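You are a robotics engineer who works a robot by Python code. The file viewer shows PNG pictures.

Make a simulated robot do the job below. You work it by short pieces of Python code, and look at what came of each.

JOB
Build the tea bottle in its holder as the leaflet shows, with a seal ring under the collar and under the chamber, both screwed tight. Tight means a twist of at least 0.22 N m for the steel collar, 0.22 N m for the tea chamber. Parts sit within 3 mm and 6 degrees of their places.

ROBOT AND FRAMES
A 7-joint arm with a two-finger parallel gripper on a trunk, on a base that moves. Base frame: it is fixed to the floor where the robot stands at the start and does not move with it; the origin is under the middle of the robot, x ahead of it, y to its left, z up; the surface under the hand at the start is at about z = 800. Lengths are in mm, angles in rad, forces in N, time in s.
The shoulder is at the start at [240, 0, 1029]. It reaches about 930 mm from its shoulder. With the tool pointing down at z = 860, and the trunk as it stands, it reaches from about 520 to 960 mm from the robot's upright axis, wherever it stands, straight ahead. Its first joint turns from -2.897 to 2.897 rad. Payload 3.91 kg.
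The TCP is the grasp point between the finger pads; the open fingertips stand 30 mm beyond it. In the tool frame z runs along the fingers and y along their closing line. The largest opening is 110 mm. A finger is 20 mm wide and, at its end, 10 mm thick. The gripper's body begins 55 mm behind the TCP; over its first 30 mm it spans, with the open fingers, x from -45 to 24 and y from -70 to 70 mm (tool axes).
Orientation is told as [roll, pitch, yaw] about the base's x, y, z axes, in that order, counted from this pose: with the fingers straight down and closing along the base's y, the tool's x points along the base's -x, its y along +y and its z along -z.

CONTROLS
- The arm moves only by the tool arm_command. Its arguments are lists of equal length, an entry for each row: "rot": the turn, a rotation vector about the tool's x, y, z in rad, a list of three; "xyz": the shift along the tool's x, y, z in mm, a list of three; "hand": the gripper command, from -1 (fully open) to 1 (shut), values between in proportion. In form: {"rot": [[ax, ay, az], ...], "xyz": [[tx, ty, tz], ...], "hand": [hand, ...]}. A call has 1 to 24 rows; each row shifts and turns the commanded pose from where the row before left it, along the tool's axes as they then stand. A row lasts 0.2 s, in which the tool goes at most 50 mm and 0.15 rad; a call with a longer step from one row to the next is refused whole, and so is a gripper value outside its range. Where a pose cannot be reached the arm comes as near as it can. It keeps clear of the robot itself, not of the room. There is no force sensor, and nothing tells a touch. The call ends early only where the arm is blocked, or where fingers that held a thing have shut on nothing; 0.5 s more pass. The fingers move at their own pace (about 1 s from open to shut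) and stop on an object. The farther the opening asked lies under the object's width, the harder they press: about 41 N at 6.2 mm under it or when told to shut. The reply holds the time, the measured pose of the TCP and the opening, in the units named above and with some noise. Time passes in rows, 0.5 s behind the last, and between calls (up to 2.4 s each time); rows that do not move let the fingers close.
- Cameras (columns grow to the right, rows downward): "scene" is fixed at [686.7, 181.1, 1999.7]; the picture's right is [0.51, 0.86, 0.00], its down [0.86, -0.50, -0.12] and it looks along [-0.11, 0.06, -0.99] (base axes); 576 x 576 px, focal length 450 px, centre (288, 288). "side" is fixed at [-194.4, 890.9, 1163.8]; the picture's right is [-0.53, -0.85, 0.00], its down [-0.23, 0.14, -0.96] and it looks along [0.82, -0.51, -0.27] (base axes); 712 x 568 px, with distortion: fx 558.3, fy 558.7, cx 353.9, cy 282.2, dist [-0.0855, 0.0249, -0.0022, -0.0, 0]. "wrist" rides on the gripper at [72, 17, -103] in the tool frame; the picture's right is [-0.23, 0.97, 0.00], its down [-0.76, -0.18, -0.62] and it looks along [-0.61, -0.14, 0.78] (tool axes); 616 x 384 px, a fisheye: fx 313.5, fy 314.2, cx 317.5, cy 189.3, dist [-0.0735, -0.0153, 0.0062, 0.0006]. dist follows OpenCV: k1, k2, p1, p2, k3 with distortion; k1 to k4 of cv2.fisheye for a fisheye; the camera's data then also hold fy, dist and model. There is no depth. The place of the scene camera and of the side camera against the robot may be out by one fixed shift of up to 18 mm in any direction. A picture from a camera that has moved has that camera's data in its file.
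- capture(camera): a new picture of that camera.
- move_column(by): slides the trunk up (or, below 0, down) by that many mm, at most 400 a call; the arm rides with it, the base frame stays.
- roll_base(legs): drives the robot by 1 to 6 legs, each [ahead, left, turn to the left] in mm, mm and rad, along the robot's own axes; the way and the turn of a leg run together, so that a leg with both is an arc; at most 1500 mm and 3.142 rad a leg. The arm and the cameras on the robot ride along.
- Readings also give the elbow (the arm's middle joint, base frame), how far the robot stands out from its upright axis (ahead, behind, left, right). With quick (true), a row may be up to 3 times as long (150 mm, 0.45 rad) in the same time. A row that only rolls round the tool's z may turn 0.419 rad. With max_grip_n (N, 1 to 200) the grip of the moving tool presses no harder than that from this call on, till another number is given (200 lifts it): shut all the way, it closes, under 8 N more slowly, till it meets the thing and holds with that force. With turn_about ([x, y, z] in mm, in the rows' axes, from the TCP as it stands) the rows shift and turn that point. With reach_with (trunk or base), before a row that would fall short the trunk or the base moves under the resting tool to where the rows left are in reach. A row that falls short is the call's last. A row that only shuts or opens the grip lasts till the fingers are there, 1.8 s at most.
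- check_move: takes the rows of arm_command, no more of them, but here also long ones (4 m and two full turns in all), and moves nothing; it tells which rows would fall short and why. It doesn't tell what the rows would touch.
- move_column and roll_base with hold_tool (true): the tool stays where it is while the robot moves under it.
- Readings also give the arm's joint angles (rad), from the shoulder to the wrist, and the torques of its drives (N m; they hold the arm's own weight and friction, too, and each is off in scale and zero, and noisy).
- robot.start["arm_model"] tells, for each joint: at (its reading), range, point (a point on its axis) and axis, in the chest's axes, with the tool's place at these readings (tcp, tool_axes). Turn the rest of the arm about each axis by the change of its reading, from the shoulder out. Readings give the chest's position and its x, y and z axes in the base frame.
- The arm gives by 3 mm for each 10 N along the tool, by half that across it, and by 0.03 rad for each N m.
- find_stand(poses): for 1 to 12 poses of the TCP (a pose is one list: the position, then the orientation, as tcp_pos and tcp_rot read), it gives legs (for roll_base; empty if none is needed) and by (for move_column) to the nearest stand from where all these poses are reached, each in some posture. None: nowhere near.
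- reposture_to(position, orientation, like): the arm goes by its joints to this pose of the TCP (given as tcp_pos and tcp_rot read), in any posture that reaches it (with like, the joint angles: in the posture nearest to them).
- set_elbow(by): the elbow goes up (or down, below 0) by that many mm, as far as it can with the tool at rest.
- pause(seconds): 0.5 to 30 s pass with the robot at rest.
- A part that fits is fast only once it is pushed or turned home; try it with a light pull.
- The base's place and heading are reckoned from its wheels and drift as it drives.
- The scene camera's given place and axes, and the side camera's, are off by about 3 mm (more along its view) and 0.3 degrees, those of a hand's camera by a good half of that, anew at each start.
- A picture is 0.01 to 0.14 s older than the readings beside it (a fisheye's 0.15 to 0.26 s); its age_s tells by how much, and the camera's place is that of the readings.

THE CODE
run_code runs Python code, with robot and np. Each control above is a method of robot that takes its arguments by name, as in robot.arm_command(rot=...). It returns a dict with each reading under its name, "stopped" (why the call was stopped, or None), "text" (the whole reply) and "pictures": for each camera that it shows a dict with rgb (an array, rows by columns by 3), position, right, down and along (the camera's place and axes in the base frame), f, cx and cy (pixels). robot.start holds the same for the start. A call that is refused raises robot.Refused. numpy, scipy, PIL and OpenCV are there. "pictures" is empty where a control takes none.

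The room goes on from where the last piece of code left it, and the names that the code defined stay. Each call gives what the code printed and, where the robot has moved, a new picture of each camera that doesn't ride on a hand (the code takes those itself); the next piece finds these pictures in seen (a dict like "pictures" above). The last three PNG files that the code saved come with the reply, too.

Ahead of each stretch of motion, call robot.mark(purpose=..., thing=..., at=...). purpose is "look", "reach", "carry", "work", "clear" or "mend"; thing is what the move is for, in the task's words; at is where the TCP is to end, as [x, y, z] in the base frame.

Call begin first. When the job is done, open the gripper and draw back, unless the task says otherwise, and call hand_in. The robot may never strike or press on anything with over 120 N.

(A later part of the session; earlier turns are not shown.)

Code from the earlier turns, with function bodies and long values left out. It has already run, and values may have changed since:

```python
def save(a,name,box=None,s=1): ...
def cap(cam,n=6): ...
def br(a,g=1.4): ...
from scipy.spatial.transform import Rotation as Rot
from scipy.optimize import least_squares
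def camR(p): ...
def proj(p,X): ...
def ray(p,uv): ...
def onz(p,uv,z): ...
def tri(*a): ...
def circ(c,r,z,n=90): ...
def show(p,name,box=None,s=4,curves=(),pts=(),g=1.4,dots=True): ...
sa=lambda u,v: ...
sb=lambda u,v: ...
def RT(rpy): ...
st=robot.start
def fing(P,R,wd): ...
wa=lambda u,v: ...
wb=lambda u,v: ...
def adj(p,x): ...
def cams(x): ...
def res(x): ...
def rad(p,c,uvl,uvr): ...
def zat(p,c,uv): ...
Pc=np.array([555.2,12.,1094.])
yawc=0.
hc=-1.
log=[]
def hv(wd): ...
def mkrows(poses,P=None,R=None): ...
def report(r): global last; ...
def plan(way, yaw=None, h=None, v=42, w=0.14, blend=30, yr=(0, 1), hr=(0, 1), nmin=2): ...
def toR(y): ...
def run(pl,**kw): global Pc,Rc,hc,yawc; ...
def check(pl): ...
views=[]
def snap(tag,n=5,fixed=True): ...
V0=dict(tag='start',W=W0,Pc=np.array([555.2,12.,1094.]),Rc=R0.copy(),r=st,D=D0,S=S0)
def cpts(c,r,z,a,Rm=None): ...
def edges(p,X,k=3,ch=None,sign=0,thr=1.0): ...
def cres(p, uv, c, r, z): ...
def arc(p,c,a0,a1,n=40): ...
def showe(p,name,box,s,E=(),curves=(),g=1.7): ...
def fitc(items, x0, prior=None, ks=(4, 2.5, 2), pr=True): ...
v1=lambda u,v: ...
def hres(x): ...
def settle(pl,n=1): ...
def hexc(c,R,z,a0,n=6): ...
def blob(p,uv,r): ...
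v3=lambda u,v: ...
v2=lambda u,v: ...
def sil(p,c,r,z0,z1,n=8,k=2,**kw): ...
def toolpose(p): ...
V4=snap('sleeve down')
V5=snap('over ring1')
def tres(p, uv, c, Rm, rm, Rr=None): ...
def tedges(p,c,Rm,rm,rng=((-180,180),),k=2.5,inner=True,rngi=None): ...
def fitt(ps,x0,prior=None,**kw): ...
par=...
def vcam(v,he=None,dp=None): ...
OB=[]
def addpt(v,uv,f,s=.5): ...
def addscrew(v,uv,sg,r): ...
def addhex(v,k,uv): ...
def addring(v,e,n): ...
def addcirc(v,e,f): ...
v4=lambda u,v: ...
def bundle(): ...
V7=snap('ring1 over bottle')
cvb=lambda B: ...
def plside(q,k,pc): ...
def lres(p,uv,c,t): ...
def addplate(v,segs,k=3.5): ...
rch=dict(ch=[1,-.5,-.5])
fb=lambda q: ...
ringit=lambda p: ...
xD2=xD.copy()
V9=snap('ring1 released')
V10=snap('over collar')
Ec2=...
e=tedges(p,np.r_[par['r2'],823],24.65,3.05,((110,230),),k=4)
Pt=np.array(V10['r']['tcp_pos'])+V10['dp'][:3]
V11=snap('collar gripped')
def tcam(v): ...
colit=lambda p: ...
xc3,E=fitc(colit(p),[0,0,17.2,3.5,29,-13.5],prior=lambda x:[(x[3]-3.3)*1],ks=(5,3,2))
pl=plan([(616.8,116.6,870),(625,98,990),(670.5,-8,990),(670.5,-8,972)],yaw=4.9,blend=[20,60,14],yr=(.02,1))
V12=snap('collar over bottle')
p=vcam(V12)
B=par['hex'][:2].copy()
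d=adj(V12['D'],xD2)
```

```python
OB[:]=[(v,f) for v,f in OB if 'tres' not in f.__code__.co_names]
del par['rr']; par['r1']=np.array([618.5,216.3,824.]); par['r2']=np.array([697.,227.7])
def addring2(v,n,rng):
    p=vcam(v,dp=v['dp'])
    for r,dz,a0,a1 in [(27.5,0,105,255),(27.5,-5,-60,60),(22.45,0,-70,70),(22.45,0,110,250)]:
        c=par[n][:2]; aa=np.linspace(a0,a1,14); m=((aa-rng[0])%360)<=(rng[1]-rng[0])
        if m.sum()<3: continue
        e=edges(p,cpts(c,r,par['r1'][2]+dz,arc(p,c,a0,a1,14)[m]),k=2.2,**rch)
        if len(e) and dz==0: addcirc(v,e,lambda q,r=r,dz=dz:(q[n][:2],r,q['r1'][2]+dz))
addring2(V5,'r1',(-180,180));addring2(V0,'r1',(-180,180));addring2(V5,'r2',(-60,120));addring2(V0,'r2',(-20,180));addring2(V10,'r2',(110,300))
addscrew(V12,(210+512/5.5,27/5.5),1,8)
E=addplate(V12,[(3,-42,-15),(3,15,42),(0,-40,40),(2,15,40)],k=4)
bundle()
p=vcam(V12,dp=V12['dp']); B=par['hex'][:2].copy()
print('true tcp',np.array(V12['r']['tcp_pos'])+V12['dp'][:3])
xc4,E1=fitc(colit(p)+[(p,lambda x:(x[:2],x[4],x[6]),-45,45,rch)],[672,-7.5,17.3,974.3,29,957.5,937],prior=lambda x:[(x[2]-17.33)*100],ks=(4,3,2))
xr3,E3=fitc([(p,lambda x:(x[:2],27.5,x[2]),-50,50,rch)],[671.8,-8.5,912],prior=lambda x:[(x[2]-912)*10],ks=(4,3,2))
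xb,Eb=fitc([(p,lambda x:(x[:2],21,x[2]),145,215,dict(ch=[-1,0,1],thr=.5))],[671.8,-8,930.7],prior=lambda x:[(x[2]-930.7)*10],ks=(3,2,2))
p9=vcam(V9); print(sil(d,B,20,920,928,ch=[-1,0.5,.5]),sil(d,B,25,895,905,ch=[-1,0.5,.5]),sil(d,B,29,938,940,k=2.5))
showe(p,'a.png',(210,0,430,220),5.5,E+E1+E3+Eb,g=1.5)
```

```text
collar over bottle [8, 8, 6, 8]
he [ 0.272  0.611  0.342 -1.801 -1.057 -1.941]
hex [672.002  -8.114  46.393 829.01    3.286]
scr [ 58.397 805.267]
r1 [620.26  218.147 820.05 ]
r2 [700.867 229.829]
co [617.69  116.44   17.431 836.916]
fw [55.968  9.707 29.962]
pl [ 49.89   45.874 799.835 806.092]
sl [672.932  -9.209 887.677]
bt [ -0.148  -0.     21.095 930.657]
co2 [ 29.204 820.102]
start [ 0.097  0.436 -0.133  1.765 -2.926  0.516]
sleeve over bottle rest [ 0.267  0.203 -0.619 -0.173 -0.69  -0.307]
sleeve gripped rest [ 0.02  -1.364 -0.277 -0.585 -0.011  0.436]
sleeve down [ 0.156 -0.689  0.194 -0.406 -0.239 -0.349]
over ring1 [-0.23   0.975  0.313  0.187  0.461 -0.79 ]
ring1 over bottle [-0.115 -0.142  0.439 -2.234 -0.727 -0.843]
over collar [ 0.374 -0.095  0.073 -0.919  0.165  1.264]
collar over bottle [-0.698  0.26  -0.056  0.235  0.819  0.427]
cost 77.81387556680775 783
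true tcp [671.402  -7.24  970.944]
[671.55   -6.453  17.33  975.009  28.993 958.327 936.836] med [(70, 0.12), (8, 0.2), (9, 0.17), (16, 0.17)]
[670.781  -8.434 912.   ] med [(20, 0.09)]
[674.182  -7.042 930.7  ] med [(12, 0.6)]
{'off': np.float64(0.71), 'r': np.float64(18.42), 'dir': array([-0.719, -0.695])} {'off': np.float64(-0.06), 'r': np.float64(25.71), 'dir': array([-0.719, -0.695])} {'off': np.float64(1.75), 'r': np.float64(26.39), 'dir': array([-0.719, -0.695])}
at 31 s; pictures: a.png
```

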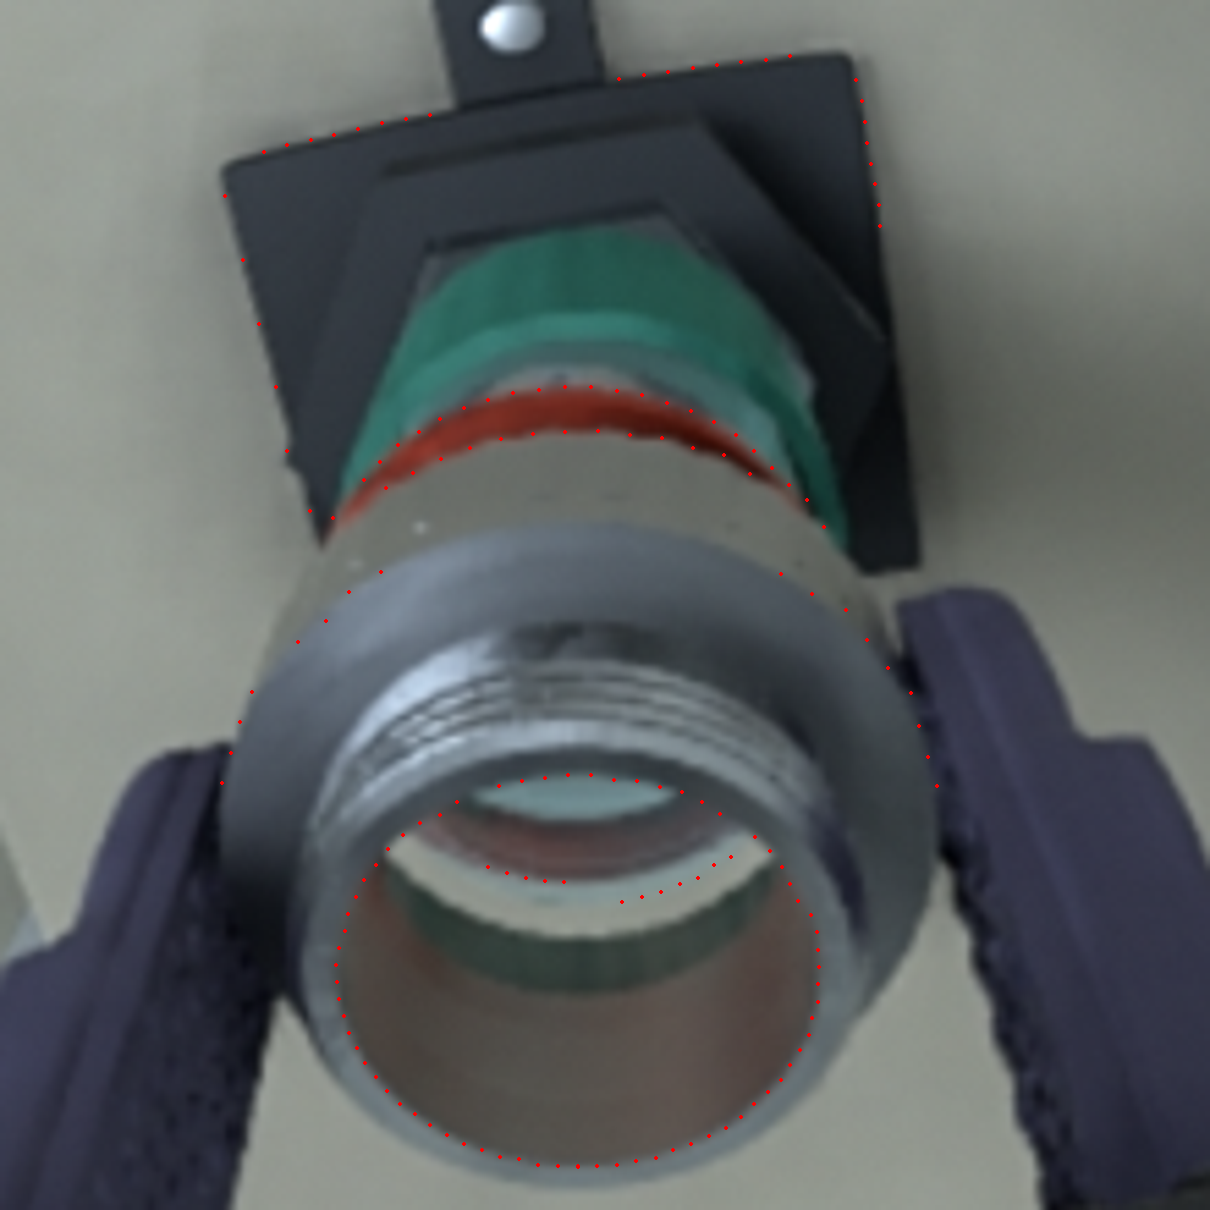

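```python
robot.mark(purpose='carry',thing='steel collar',at=[672,-8.4,954])
run([(np.array([670.9,-9.3,z]),yawc,1.) for z in (970.5,967,963,959,956,954.5)])
report(robot.pause(seconds=0.5))
def locate(v,segs,screws=(),k=4,pr=True):
    # refine one view's pose on the holder
    n0=len(OB); v['dp']=np.zeros(6); E=addplate(v,segs,k=k); p=vcam(v)
    for sg in screws:
        X=cpts(par['hex'][:2],par['scr'][0],par['scr'][1],[par['hex'][4]-sg*np.pi/2]); addscrew(v,proj(p,X)[0],sg,8.5)
    obs=OB[n0:]; del OB[n0:]
    sg=v.get('sg',np.array([.8,.8,.8,.002,.002,.002]))
    s=least_squares(lambda d:np.concatenate([f(vcam(v,dp=d),par) for _,f in obs]+[d/sg]),np.zeros(6),loss='soft_l1',x_scale=sg)
    v['dp']=s.x; print('dp',s.x*[1,1,1,1e3,1e3,1e3],'true tcp',np.array(v['r']['tcp_pos'])+s.x[:3],'cost',s.cost); return vcam(v,dp=s.x),E
V13=snap('collar set on')
p,E=locate(V13,[(3,-42,-15),(3,15,42),(0,-40,40),(2,15,40)])
xc5,E1=fitc(colit(p),[672,-8.4,17.3,958,29,941],prior=lambda x:[(x[2]-17.33)*100],ks=(6,3,2))
showe(p,'a.png',(210,0,430,220),5,E+E1,g=1.5)
d=adj(V13['D'],xD2)
show(d,'b.png',(455,200,525,305),11,curves=[circ(B,29,917)])
```

```text
rows 6 t 32.6 tcp [670.3, -9.0, 958.7] [0.001, 0.0, -1.385] w 57.1 err [-0.6  0.3  4.2] stopped None
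  q [-1.03, 1.916, 1.428, 1.984, 1.196, 1.559, -2.733] tau [-0.07, 11.12, -5.58, -1.83, 0.23, -0.48, 0.05] elbow [442.8, 271.6, 1155.5] chest [138.9, -0.2, 1029.0]
t 33.1 tcp [670.1, -9.0, 958.6] [0.001, 0.0, -1.385] w 57.3 err [-0.8  0.3  4.1] stopped None
  q [-1.031, 1.918, 1.426, 1.986, 1.197, 1.559, -2.733] tau [-0.3, 11.45, -5.63, -1.58, -0.11, -0.21, 0.02] elbow [442.8, 271.6, 1155.5] chest [139.0, -0.2, 1028.9]
collar set on [8, 8, 5, 8]
dp [ 1.52  -0.353 -0.194 -0.357 -0.75   0.173] true tcp [671.62   -9.353 958.406] cost 2.006597758843445
[672.157  -4.535  17.33  966.782  28.532 957.87 ] med [(40, 0.62), (7, 0.96), (8, 0.28)]
at 33 s; pictures: scene, side, a.png, b.png
```

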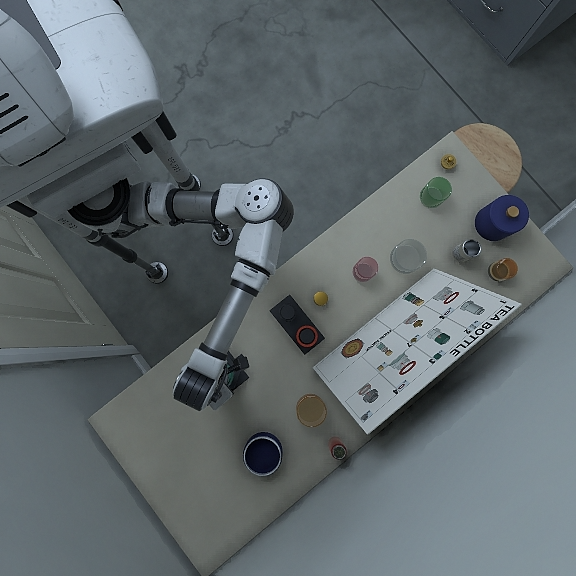

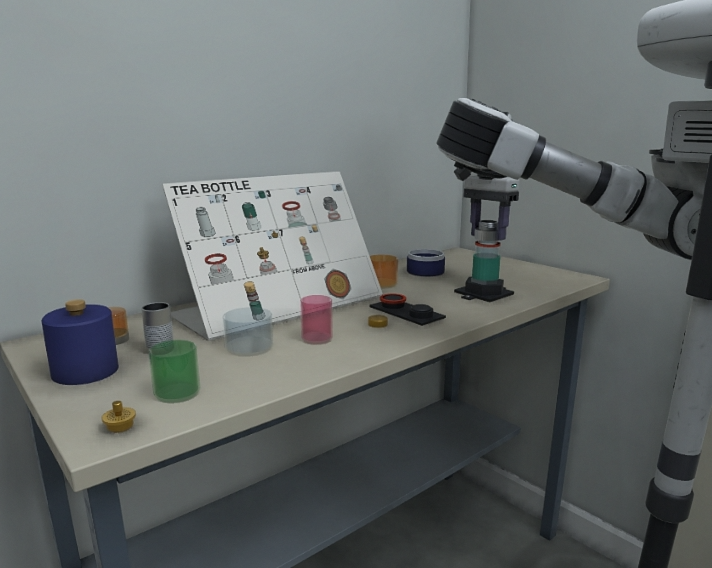

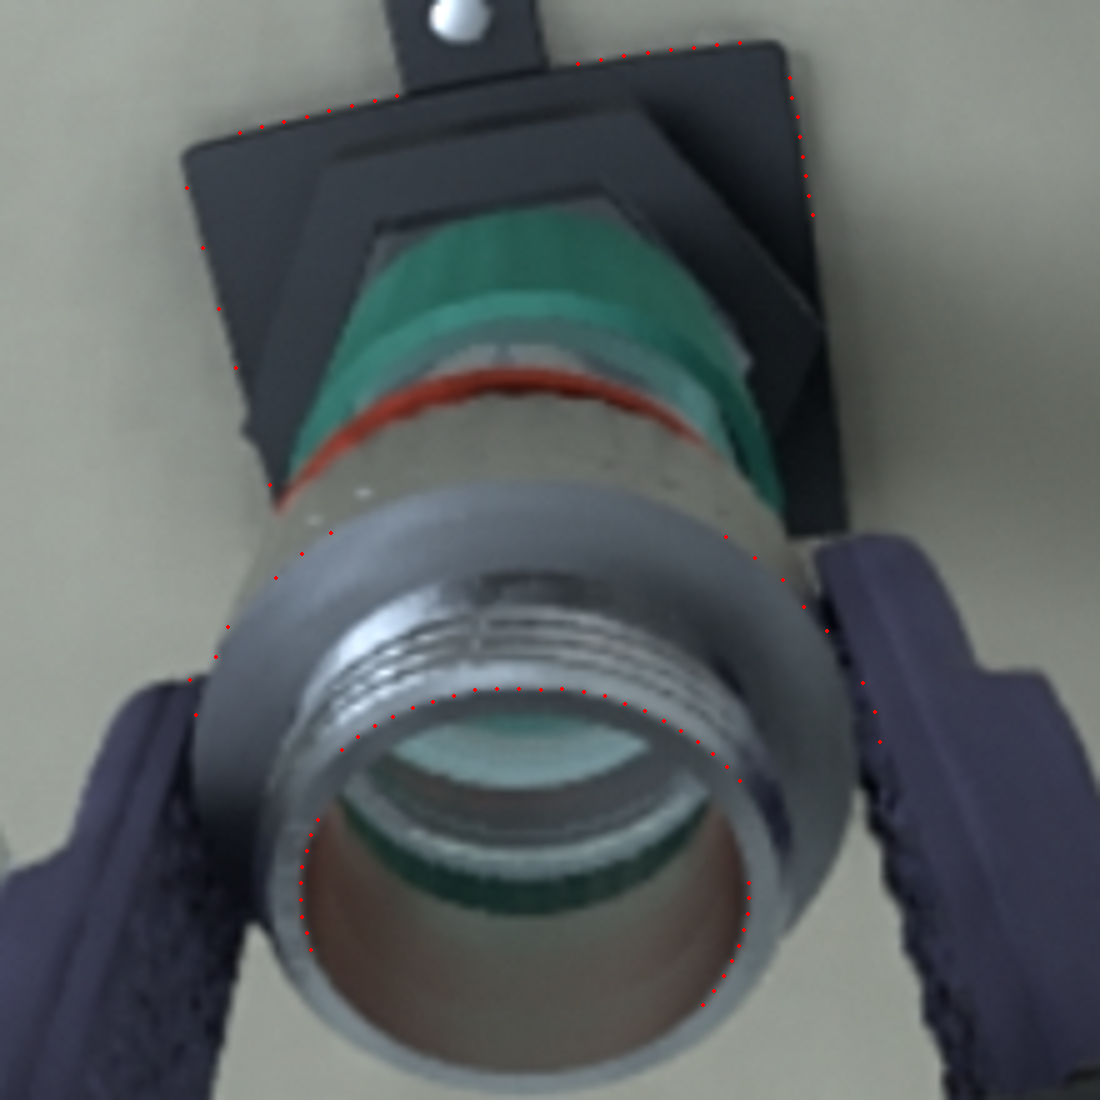

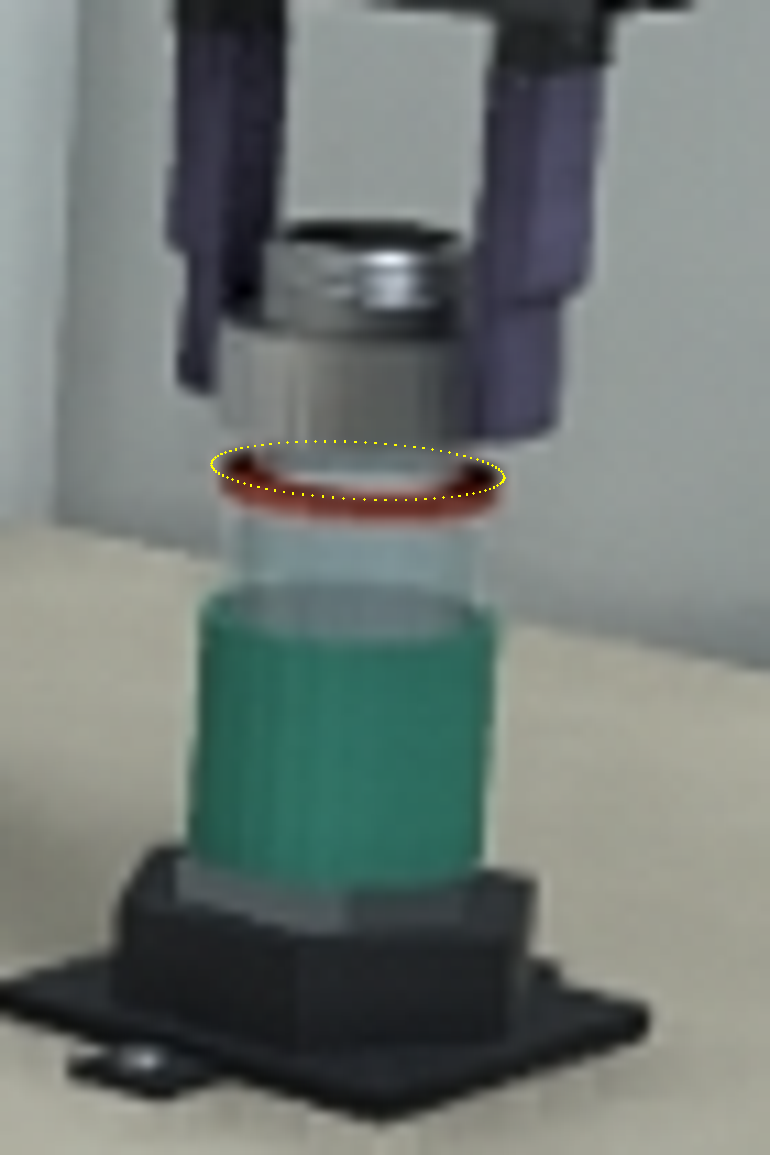

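```python
def fcam(p,c,rv):
    # camera expressed in a part frame at c, turned by rv
    M=Rot.from_rotvec([rv[0],rv[1],0]).as_matrix(); q=dict(p); q['position']=M.T@(p['position']-np.array(c))
    for k in['right','down','along']: q[k]=M.T@p[k]
    return q
def fitpart(items,x0,prior=None,ks=(4,2.5,2)):
    # x: cx,cy,cz,rx,ry ; items: (cam,r,z,a0,a1,kw)
    x=np.array(x0,float)
    for k in ks:
        E=[]
        for p,r,z,a0,a1,kw in items:
            q=fcam(p,x[:3],x[3:5]); E.append(edges(q,cpts((0,0),r,z,arc(q,(0,0),a0,a1,max(6,int((a1-a0)/5)))),k=k,**kw))
        f=lambda x:np.concatenate([cres(fcam(it[0],x[:3],x[3:5]),e,(0,0),it[1],it[2]) for it,e in zip(items,E) if len(e)]+([np.array(prior(x))] if prior else []))
        s=least_squares(f,x,loss='soft_l1',f_scale=.3,x_scale=[1,1,1,.02,.02]); x=s.x
    print(x[:3],'tilt deg',np.degrees(x[3:]),'med',np.median(np.abs(s.fun)).round(2),[len(e) for e in E]); return x,E
def pcirc(x,r,z): return circ((0,0),r,z)@Rot.from_rotvec([x[3],x[4],0]).as_matrix().T+x[:3]
colm=lambda p:[(p,17.33,38,-180,180,{}),(p,29,21.3,-70,70,{}),(p,29,0,-45,35,rch)]
p12=vcam(V12,dp=V12['dp'])
x12,_=fitpart(colm(p12),[671.5,-6.5,937,0,0])
x13,E=fitpart(colm(p),[671.6,-10,926,-.08,0],ks=(5,4,3,2))
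showe(p,'a.png',(240,50,400,225),6.5,E,[circ((672.1,-8.5),21,930.7),pcirc(x13,21.7,0)],g=1.7)
showe(p12,'b.png',(240,50,400,225),6.5,[],[circ((672.1,-8.5),21,930.7),pcirc(x12,21.7,0)],g=1.7)
show(d,'c.png',(465,210,515,260),18,curves=[pcirc(x13,29,0),pcirc(x13,20,38)])
```

```text
[671.636  -6.495 936.939] tilt deg [ 0.037 -0.196] med 0.15 [71, 27, 15]
[671.784  -7.878 928.818] tilt deg [-4.129 -0.071] med 0.35 [64, 19, 15]
at 33 s; pictures: a.png, b.png, c.png
```

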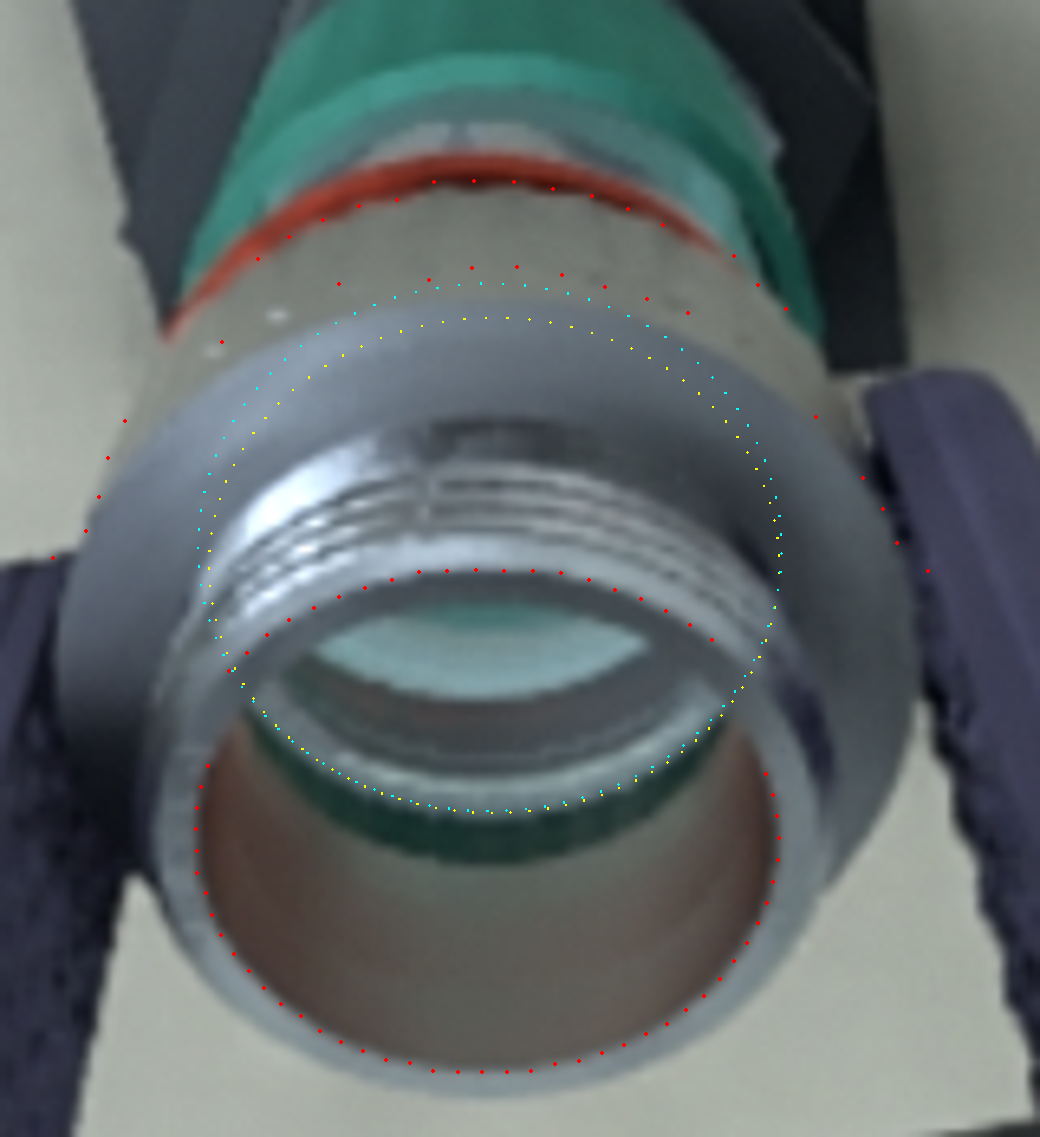

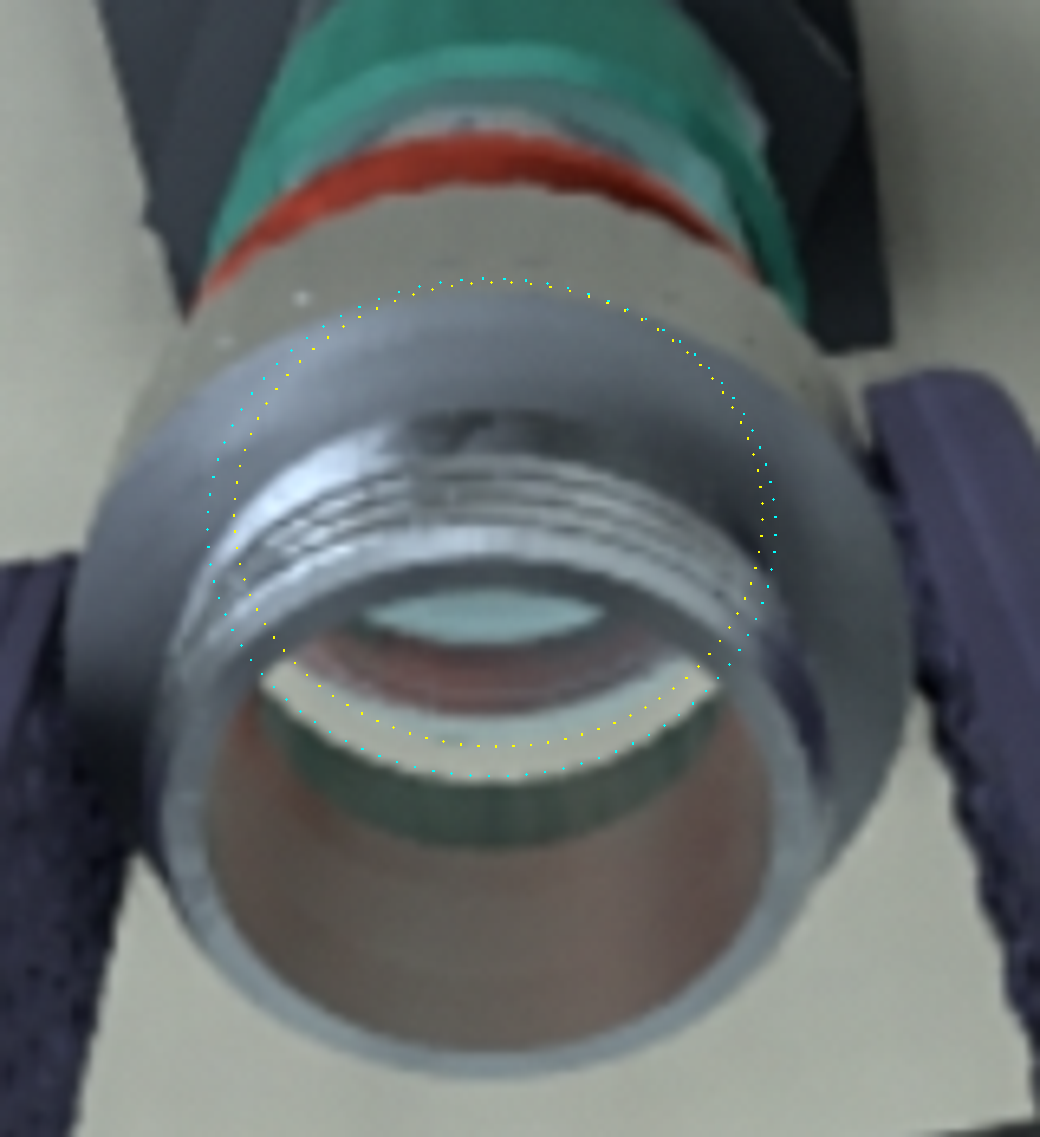

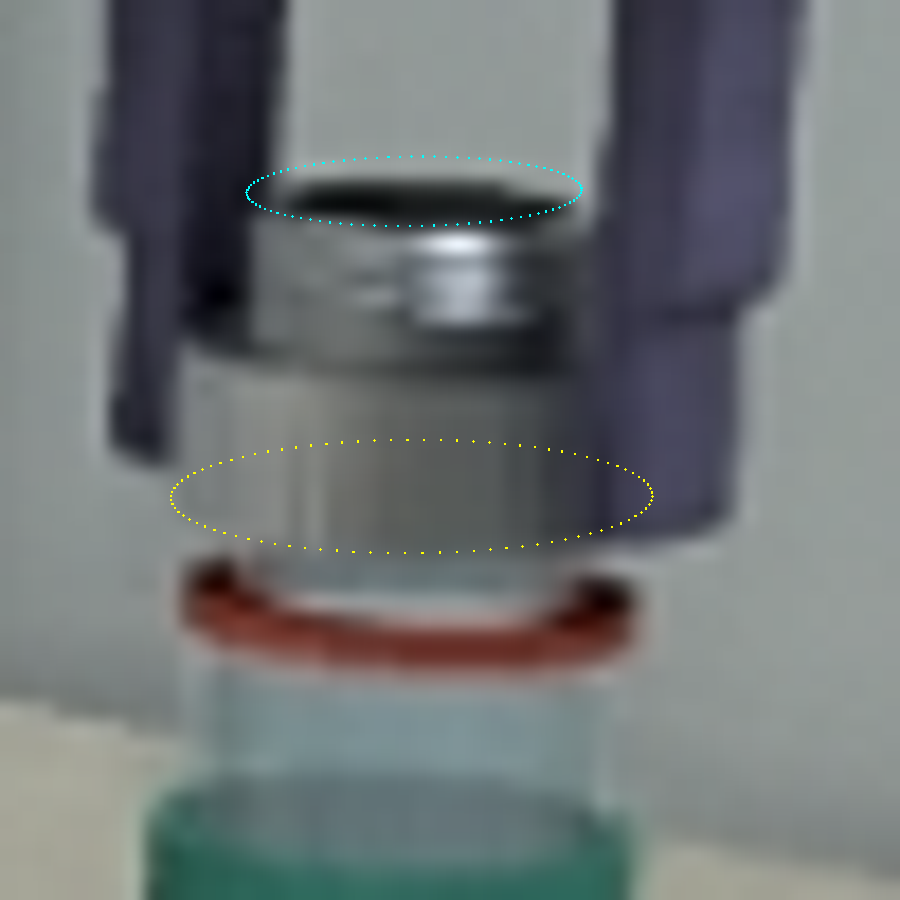

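```python
x13,E=fitpart(colm(p),[671.8,-8.7,926.7,0,0],ks=(2.5,2,2))
am=st['arm_model']
def fk(q):
    T=np.eye(4); Ps=[];As=[]
    for i in range(7):
        pt=np.array(am['point'][i]); ax=np.array(am['axis'][i]); ax=ax/np.linalg.norm(ax)
        Ps.append(T[:3,:3]@pt+T[:3,3]); As.append(T[:3,:3]@ax)
        M=np.eye(4); M[:3,:3]=Rot.from_rotvec(ax*(q[i]-am['at'][i])).as_matrix(); M[:3,3]=pt-M[:3,:3]@pt; T=T@M
    tcp=T[:3,:3]@am['tcp']+T[:3,3]
    J=np.array([np.r_[np.cross(a,(tcp-pp)/1000),a] for a,pp in zip(As,Ps)]).T
    return tcp,J,Ps
def wrench(rs,refs):
    J=fk(rs[-1]['joint angles'])[1]; dt=np.mean([r['joint torques'] for r in rs],0)-np.mean([r['joint torques'] for r in refs],0)
    wt=1/np.array([.4,.4,.4,.4,.08,.08,.04]); A=np.vstack([J.T*wt[:,None],np.diag([.05,.05,.02,5,5,.1])])
    return np.linalg.lstsq(A,np.r_[dt*wt,np.zeros(6)],rcond=None)[0]
ref=log[-4:-2]
print('push of tool',wrench(log[-2:],ref))
xb,Eb=fitc([(p,lambda x:(x[:2],21,x[2]),140,220,{})],[672,-8.5,930.7],prior=lambda x:[(x[2]-930.7)*10],ks=(2,2,2))
showe(p,'a.png',(240,50,400,225),6.5,E+Eb,[],g=1.7)
show(d,'c.png',(465,210,515,260),18,curves=[pcirc(x13,29,0),pcirc(x13,20,38)])
show(V4['W'],'b.png',(240,120,400,240),8,g=1.5)
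```

```text
[671.768  -7.988 926.864] tilt deg [ 0.044 -0.16 ] med 0.19 [71, 27, 15]
push of tool [ 0.926 -0.624 -9.693 -0.055 -0.046 -0.01 ]
[671.677  -8.876 930.7  ] med [(16, 0.21)]
at 33 s; pictures: a.png, c.png, b.png
```

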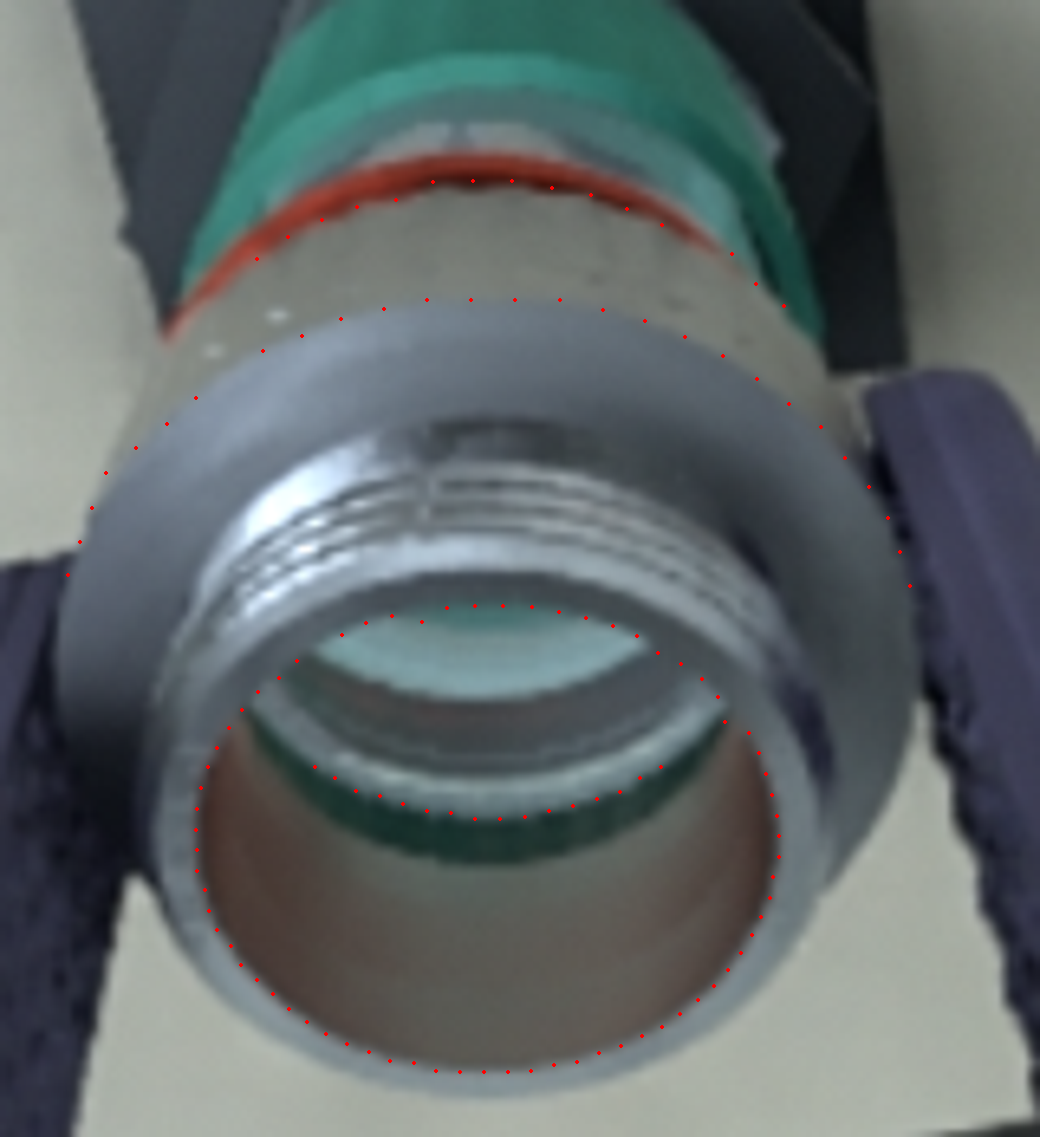

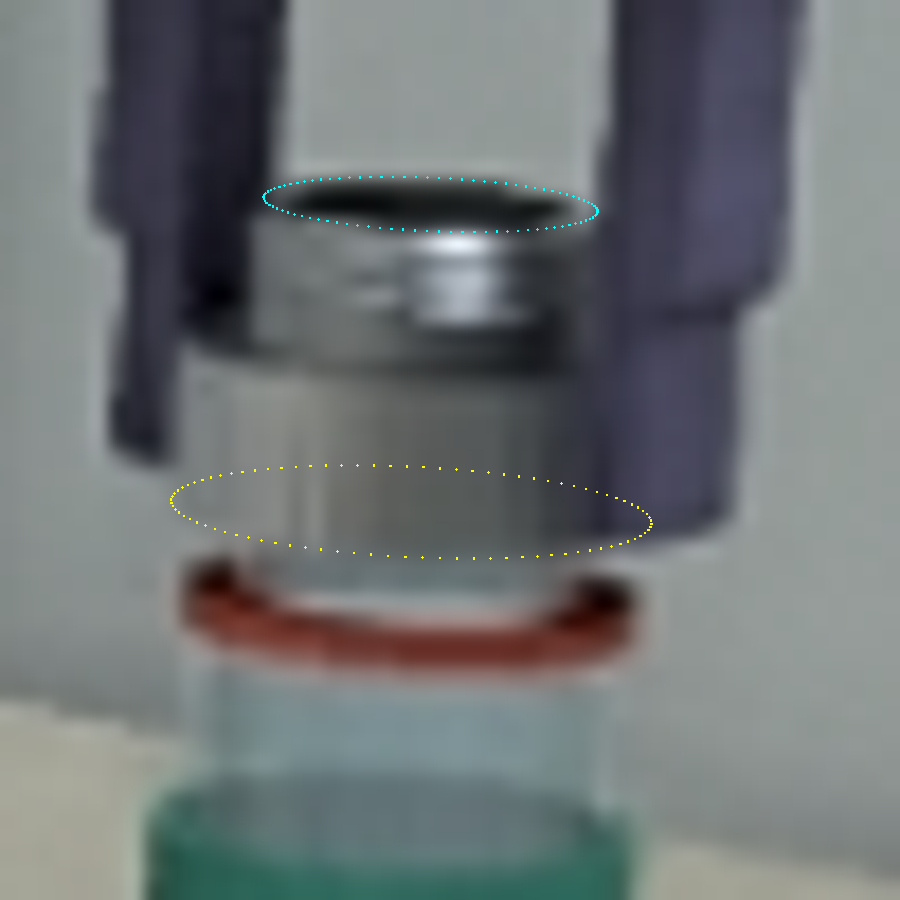

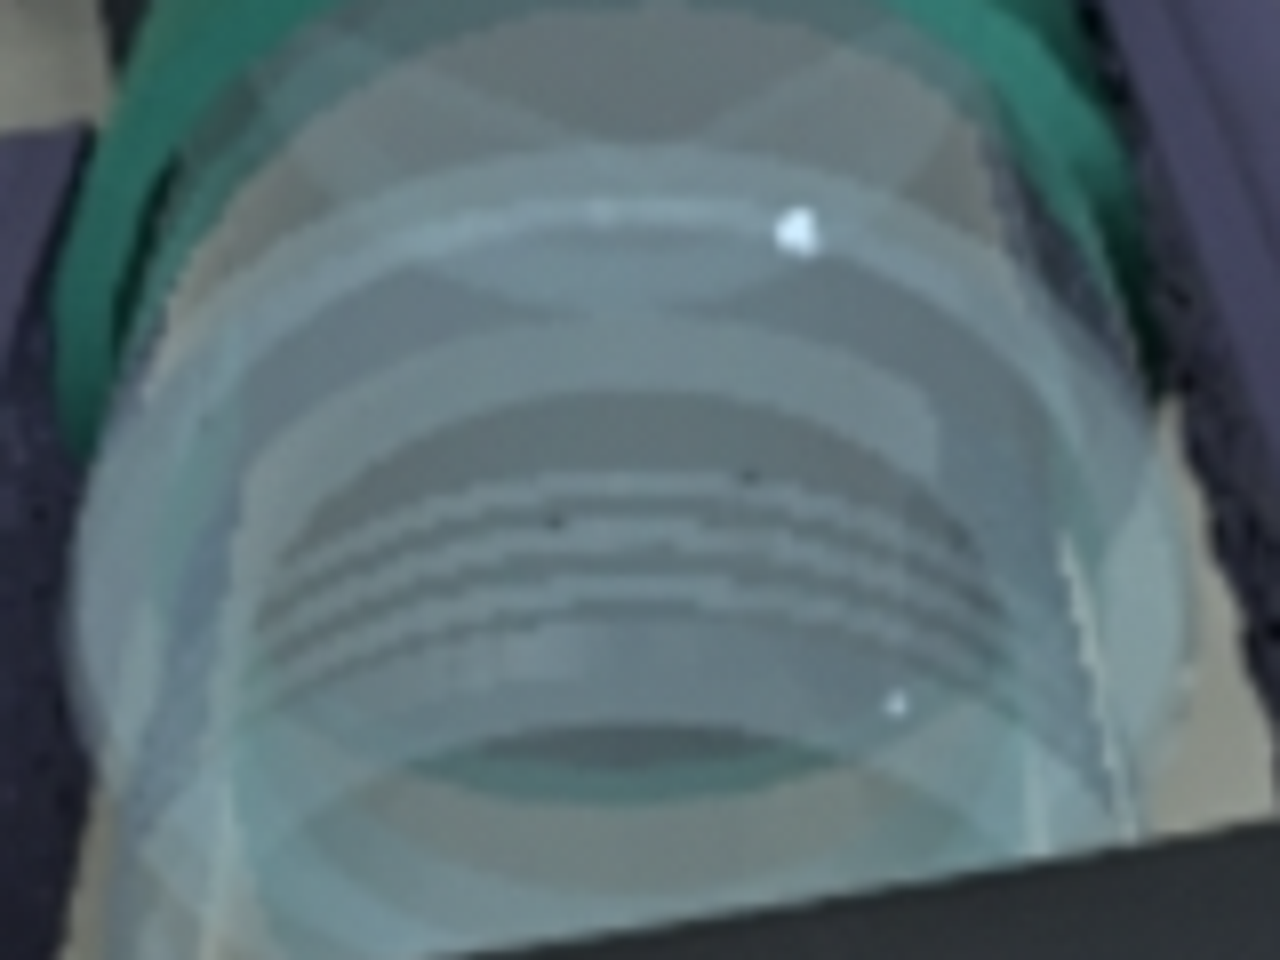

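```python
robot.mark(purpose='work',thing='steel collar',at=[672,-8.4,949])
def twist(a,dz=0,step=.38,dxy=(0,0),**kw):
    n=int(np.ceil(abs(a)/step-1e-6)); P0=Pc.copy(); y0=yawc
    return run([(P0+np.array([dxy[0],dxy[1],dz])*(i+1)/n,y0-a*(i+1)/n,hc) for i in range(n)],**kw)
r=twist(2.8,0,step=.35,max_grip_n=28)
print(wrench([r],ref))
V14=snap('collar turned',3)
d=adj(V14['D'],xD2)
show(d,'c.png',(460,205,520,265),15,curves=[pcirc(x13,29,0),pcirc(x13,20,38)])
pt=tcam(V14); xt,E=fitpart(colm(pt),[-.8,0,-31.7,0,0],ks=(2.5,2,2))
showe(pt,'a.png',(210,0,430,225),4.5,E,[],g=1.6)
```

```text
rows 8 t 35.2 tcp [671.6, -8.7, 957.7] [0.001, -0.002, 2.103] w 57.0 err [0.7 0.6 3.2] stopped None
  q [-0.995, 1.745, 1.326, 1.986, 1.309, 1.721, 0.005] tau [0.9, 12.31, -6.9, -0.9, -0.31, -0.79, 0.09] elbow [460.7, 276.6, 1098.8] chest [139.1, -0.2, 1029.5]
[-0.604 -3.626 -6.331 -0.005 -0.239 -0.066]
[ -0.907   0.191 -31.512] tilt deg [-0.21  -0.524] med 0.12 [69, 26, 11]
at 35 s; pictures: scene, side, c.png, a.png
```

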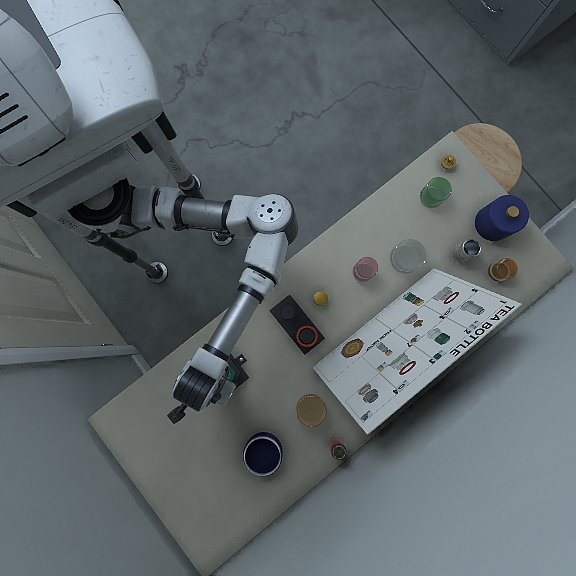

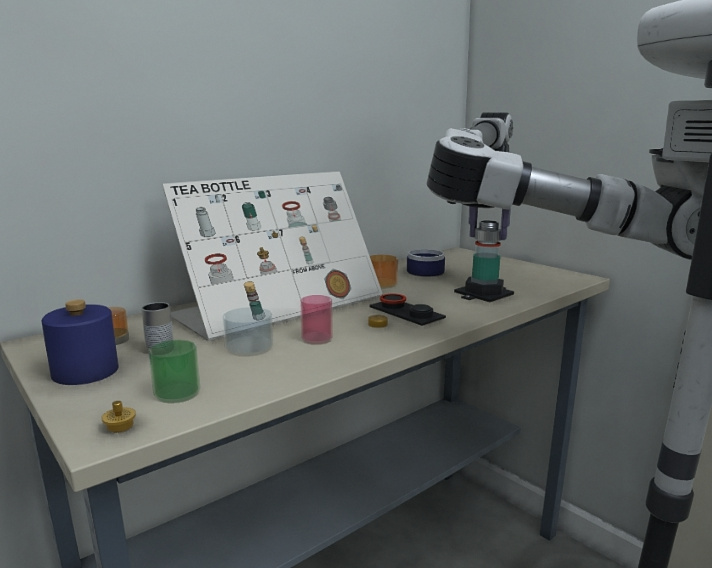

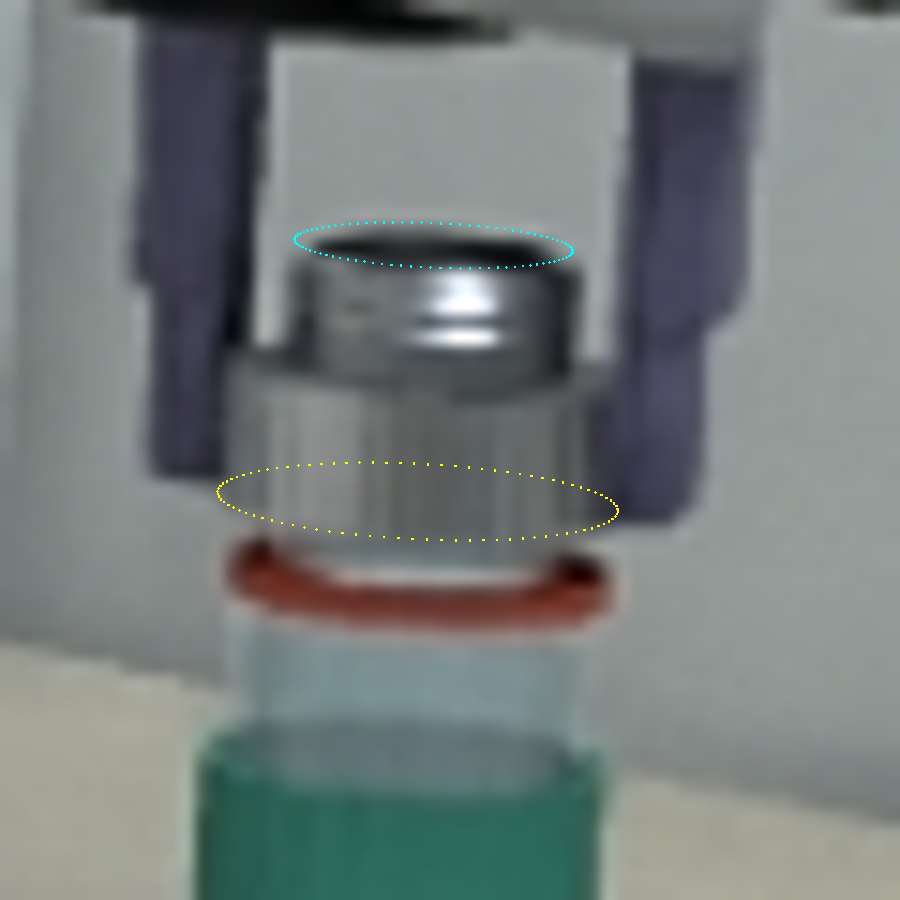

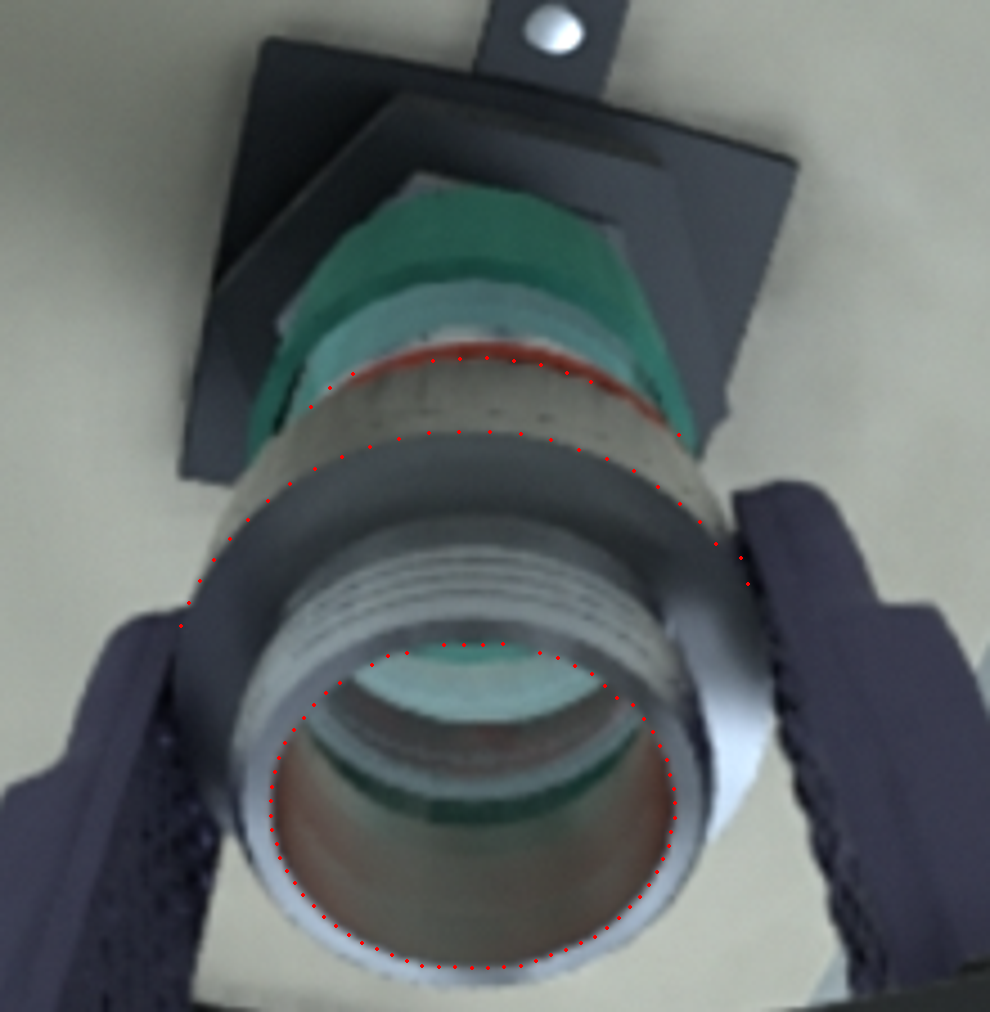

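```python
r=twist(2.85,0,step=.41)
print(wrench([r],ref))
V15=snap('collar turned 2',3)
d=adj(V15['D'],xD2)
def sidez(v,c,r,z0,a0=-50,a1=50,k=2,**kw):
    d=adj(v['D'],xD2); e=edges(d,cpts(c,r,z0,arc(d,c,a0,a1,14)),k=k,**kw)
    return least_squares(lambda z:cres(d,e,c,r,z[0]),[z0],loss='soft_l1',f_scale=.3).x[0].round(2)
def vshift(va,vb,box):
    a,b=[v['D']['rgb'][box[1]:box[3],box[0]:box[2]].mean((1,2)) for v in(va,vb)]
    return a,b
show(d,'c.png',(460,205,520,265),15,curves=[pcirc(x13,29,0),pcirc(x13,20,38)])
def ctop(v):
    g=v['D']['rgb'][214:232,485:493].mean((1,2)); i=np.argmin(g[:16]); s=slice(i-2,i+3); wgt=np.clip(g[:3].mean()*.8-g[s],0,None)
    u=(np.arange(len(g))[s]*wgt).sum()/wgt.sum()+214.5
    return round(zat(adj(v['D'],xD2),B,(489,u)),2)
print([ctop(v) for v in (V13,V14,V15)])
pt=tcam(V15); xt,E=fitpart(colm(pt),xt,ks=(2.5,2,2))
showe(pt,'a.png',(210,0,430,225),4.5,E,[],g=1.6)
```

```text
rows 7 t 36.9 tcp [671.4, -7.9, 956.3] [0.003, -0.002, -0.746] w 56.9 err [0.5 1.4 1.8] stopped None
  q [-0.988, 1.702, 1.3, 1.991, 1.34, 1.761, 2.843] tau [0.66, 13.76, -7.52, -0.24, -0.59, -0.3, 0.0] elbow [463.9, 281.3, 1086.2] chest [139.4, -0.3, 1028.8]
[-3.653 -3.148 -2.846  0.168 -0.338  0.022]
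[np.float64(964.56), np.float64(963.72), np.float64(961.88)]
[ -0.956   0.166 -31.284] tilt deg [-0.248 -0.27 ] med 0.19 [70, 28, 14]
at 37 s; pictures: scene, side, c.png, a.png
```

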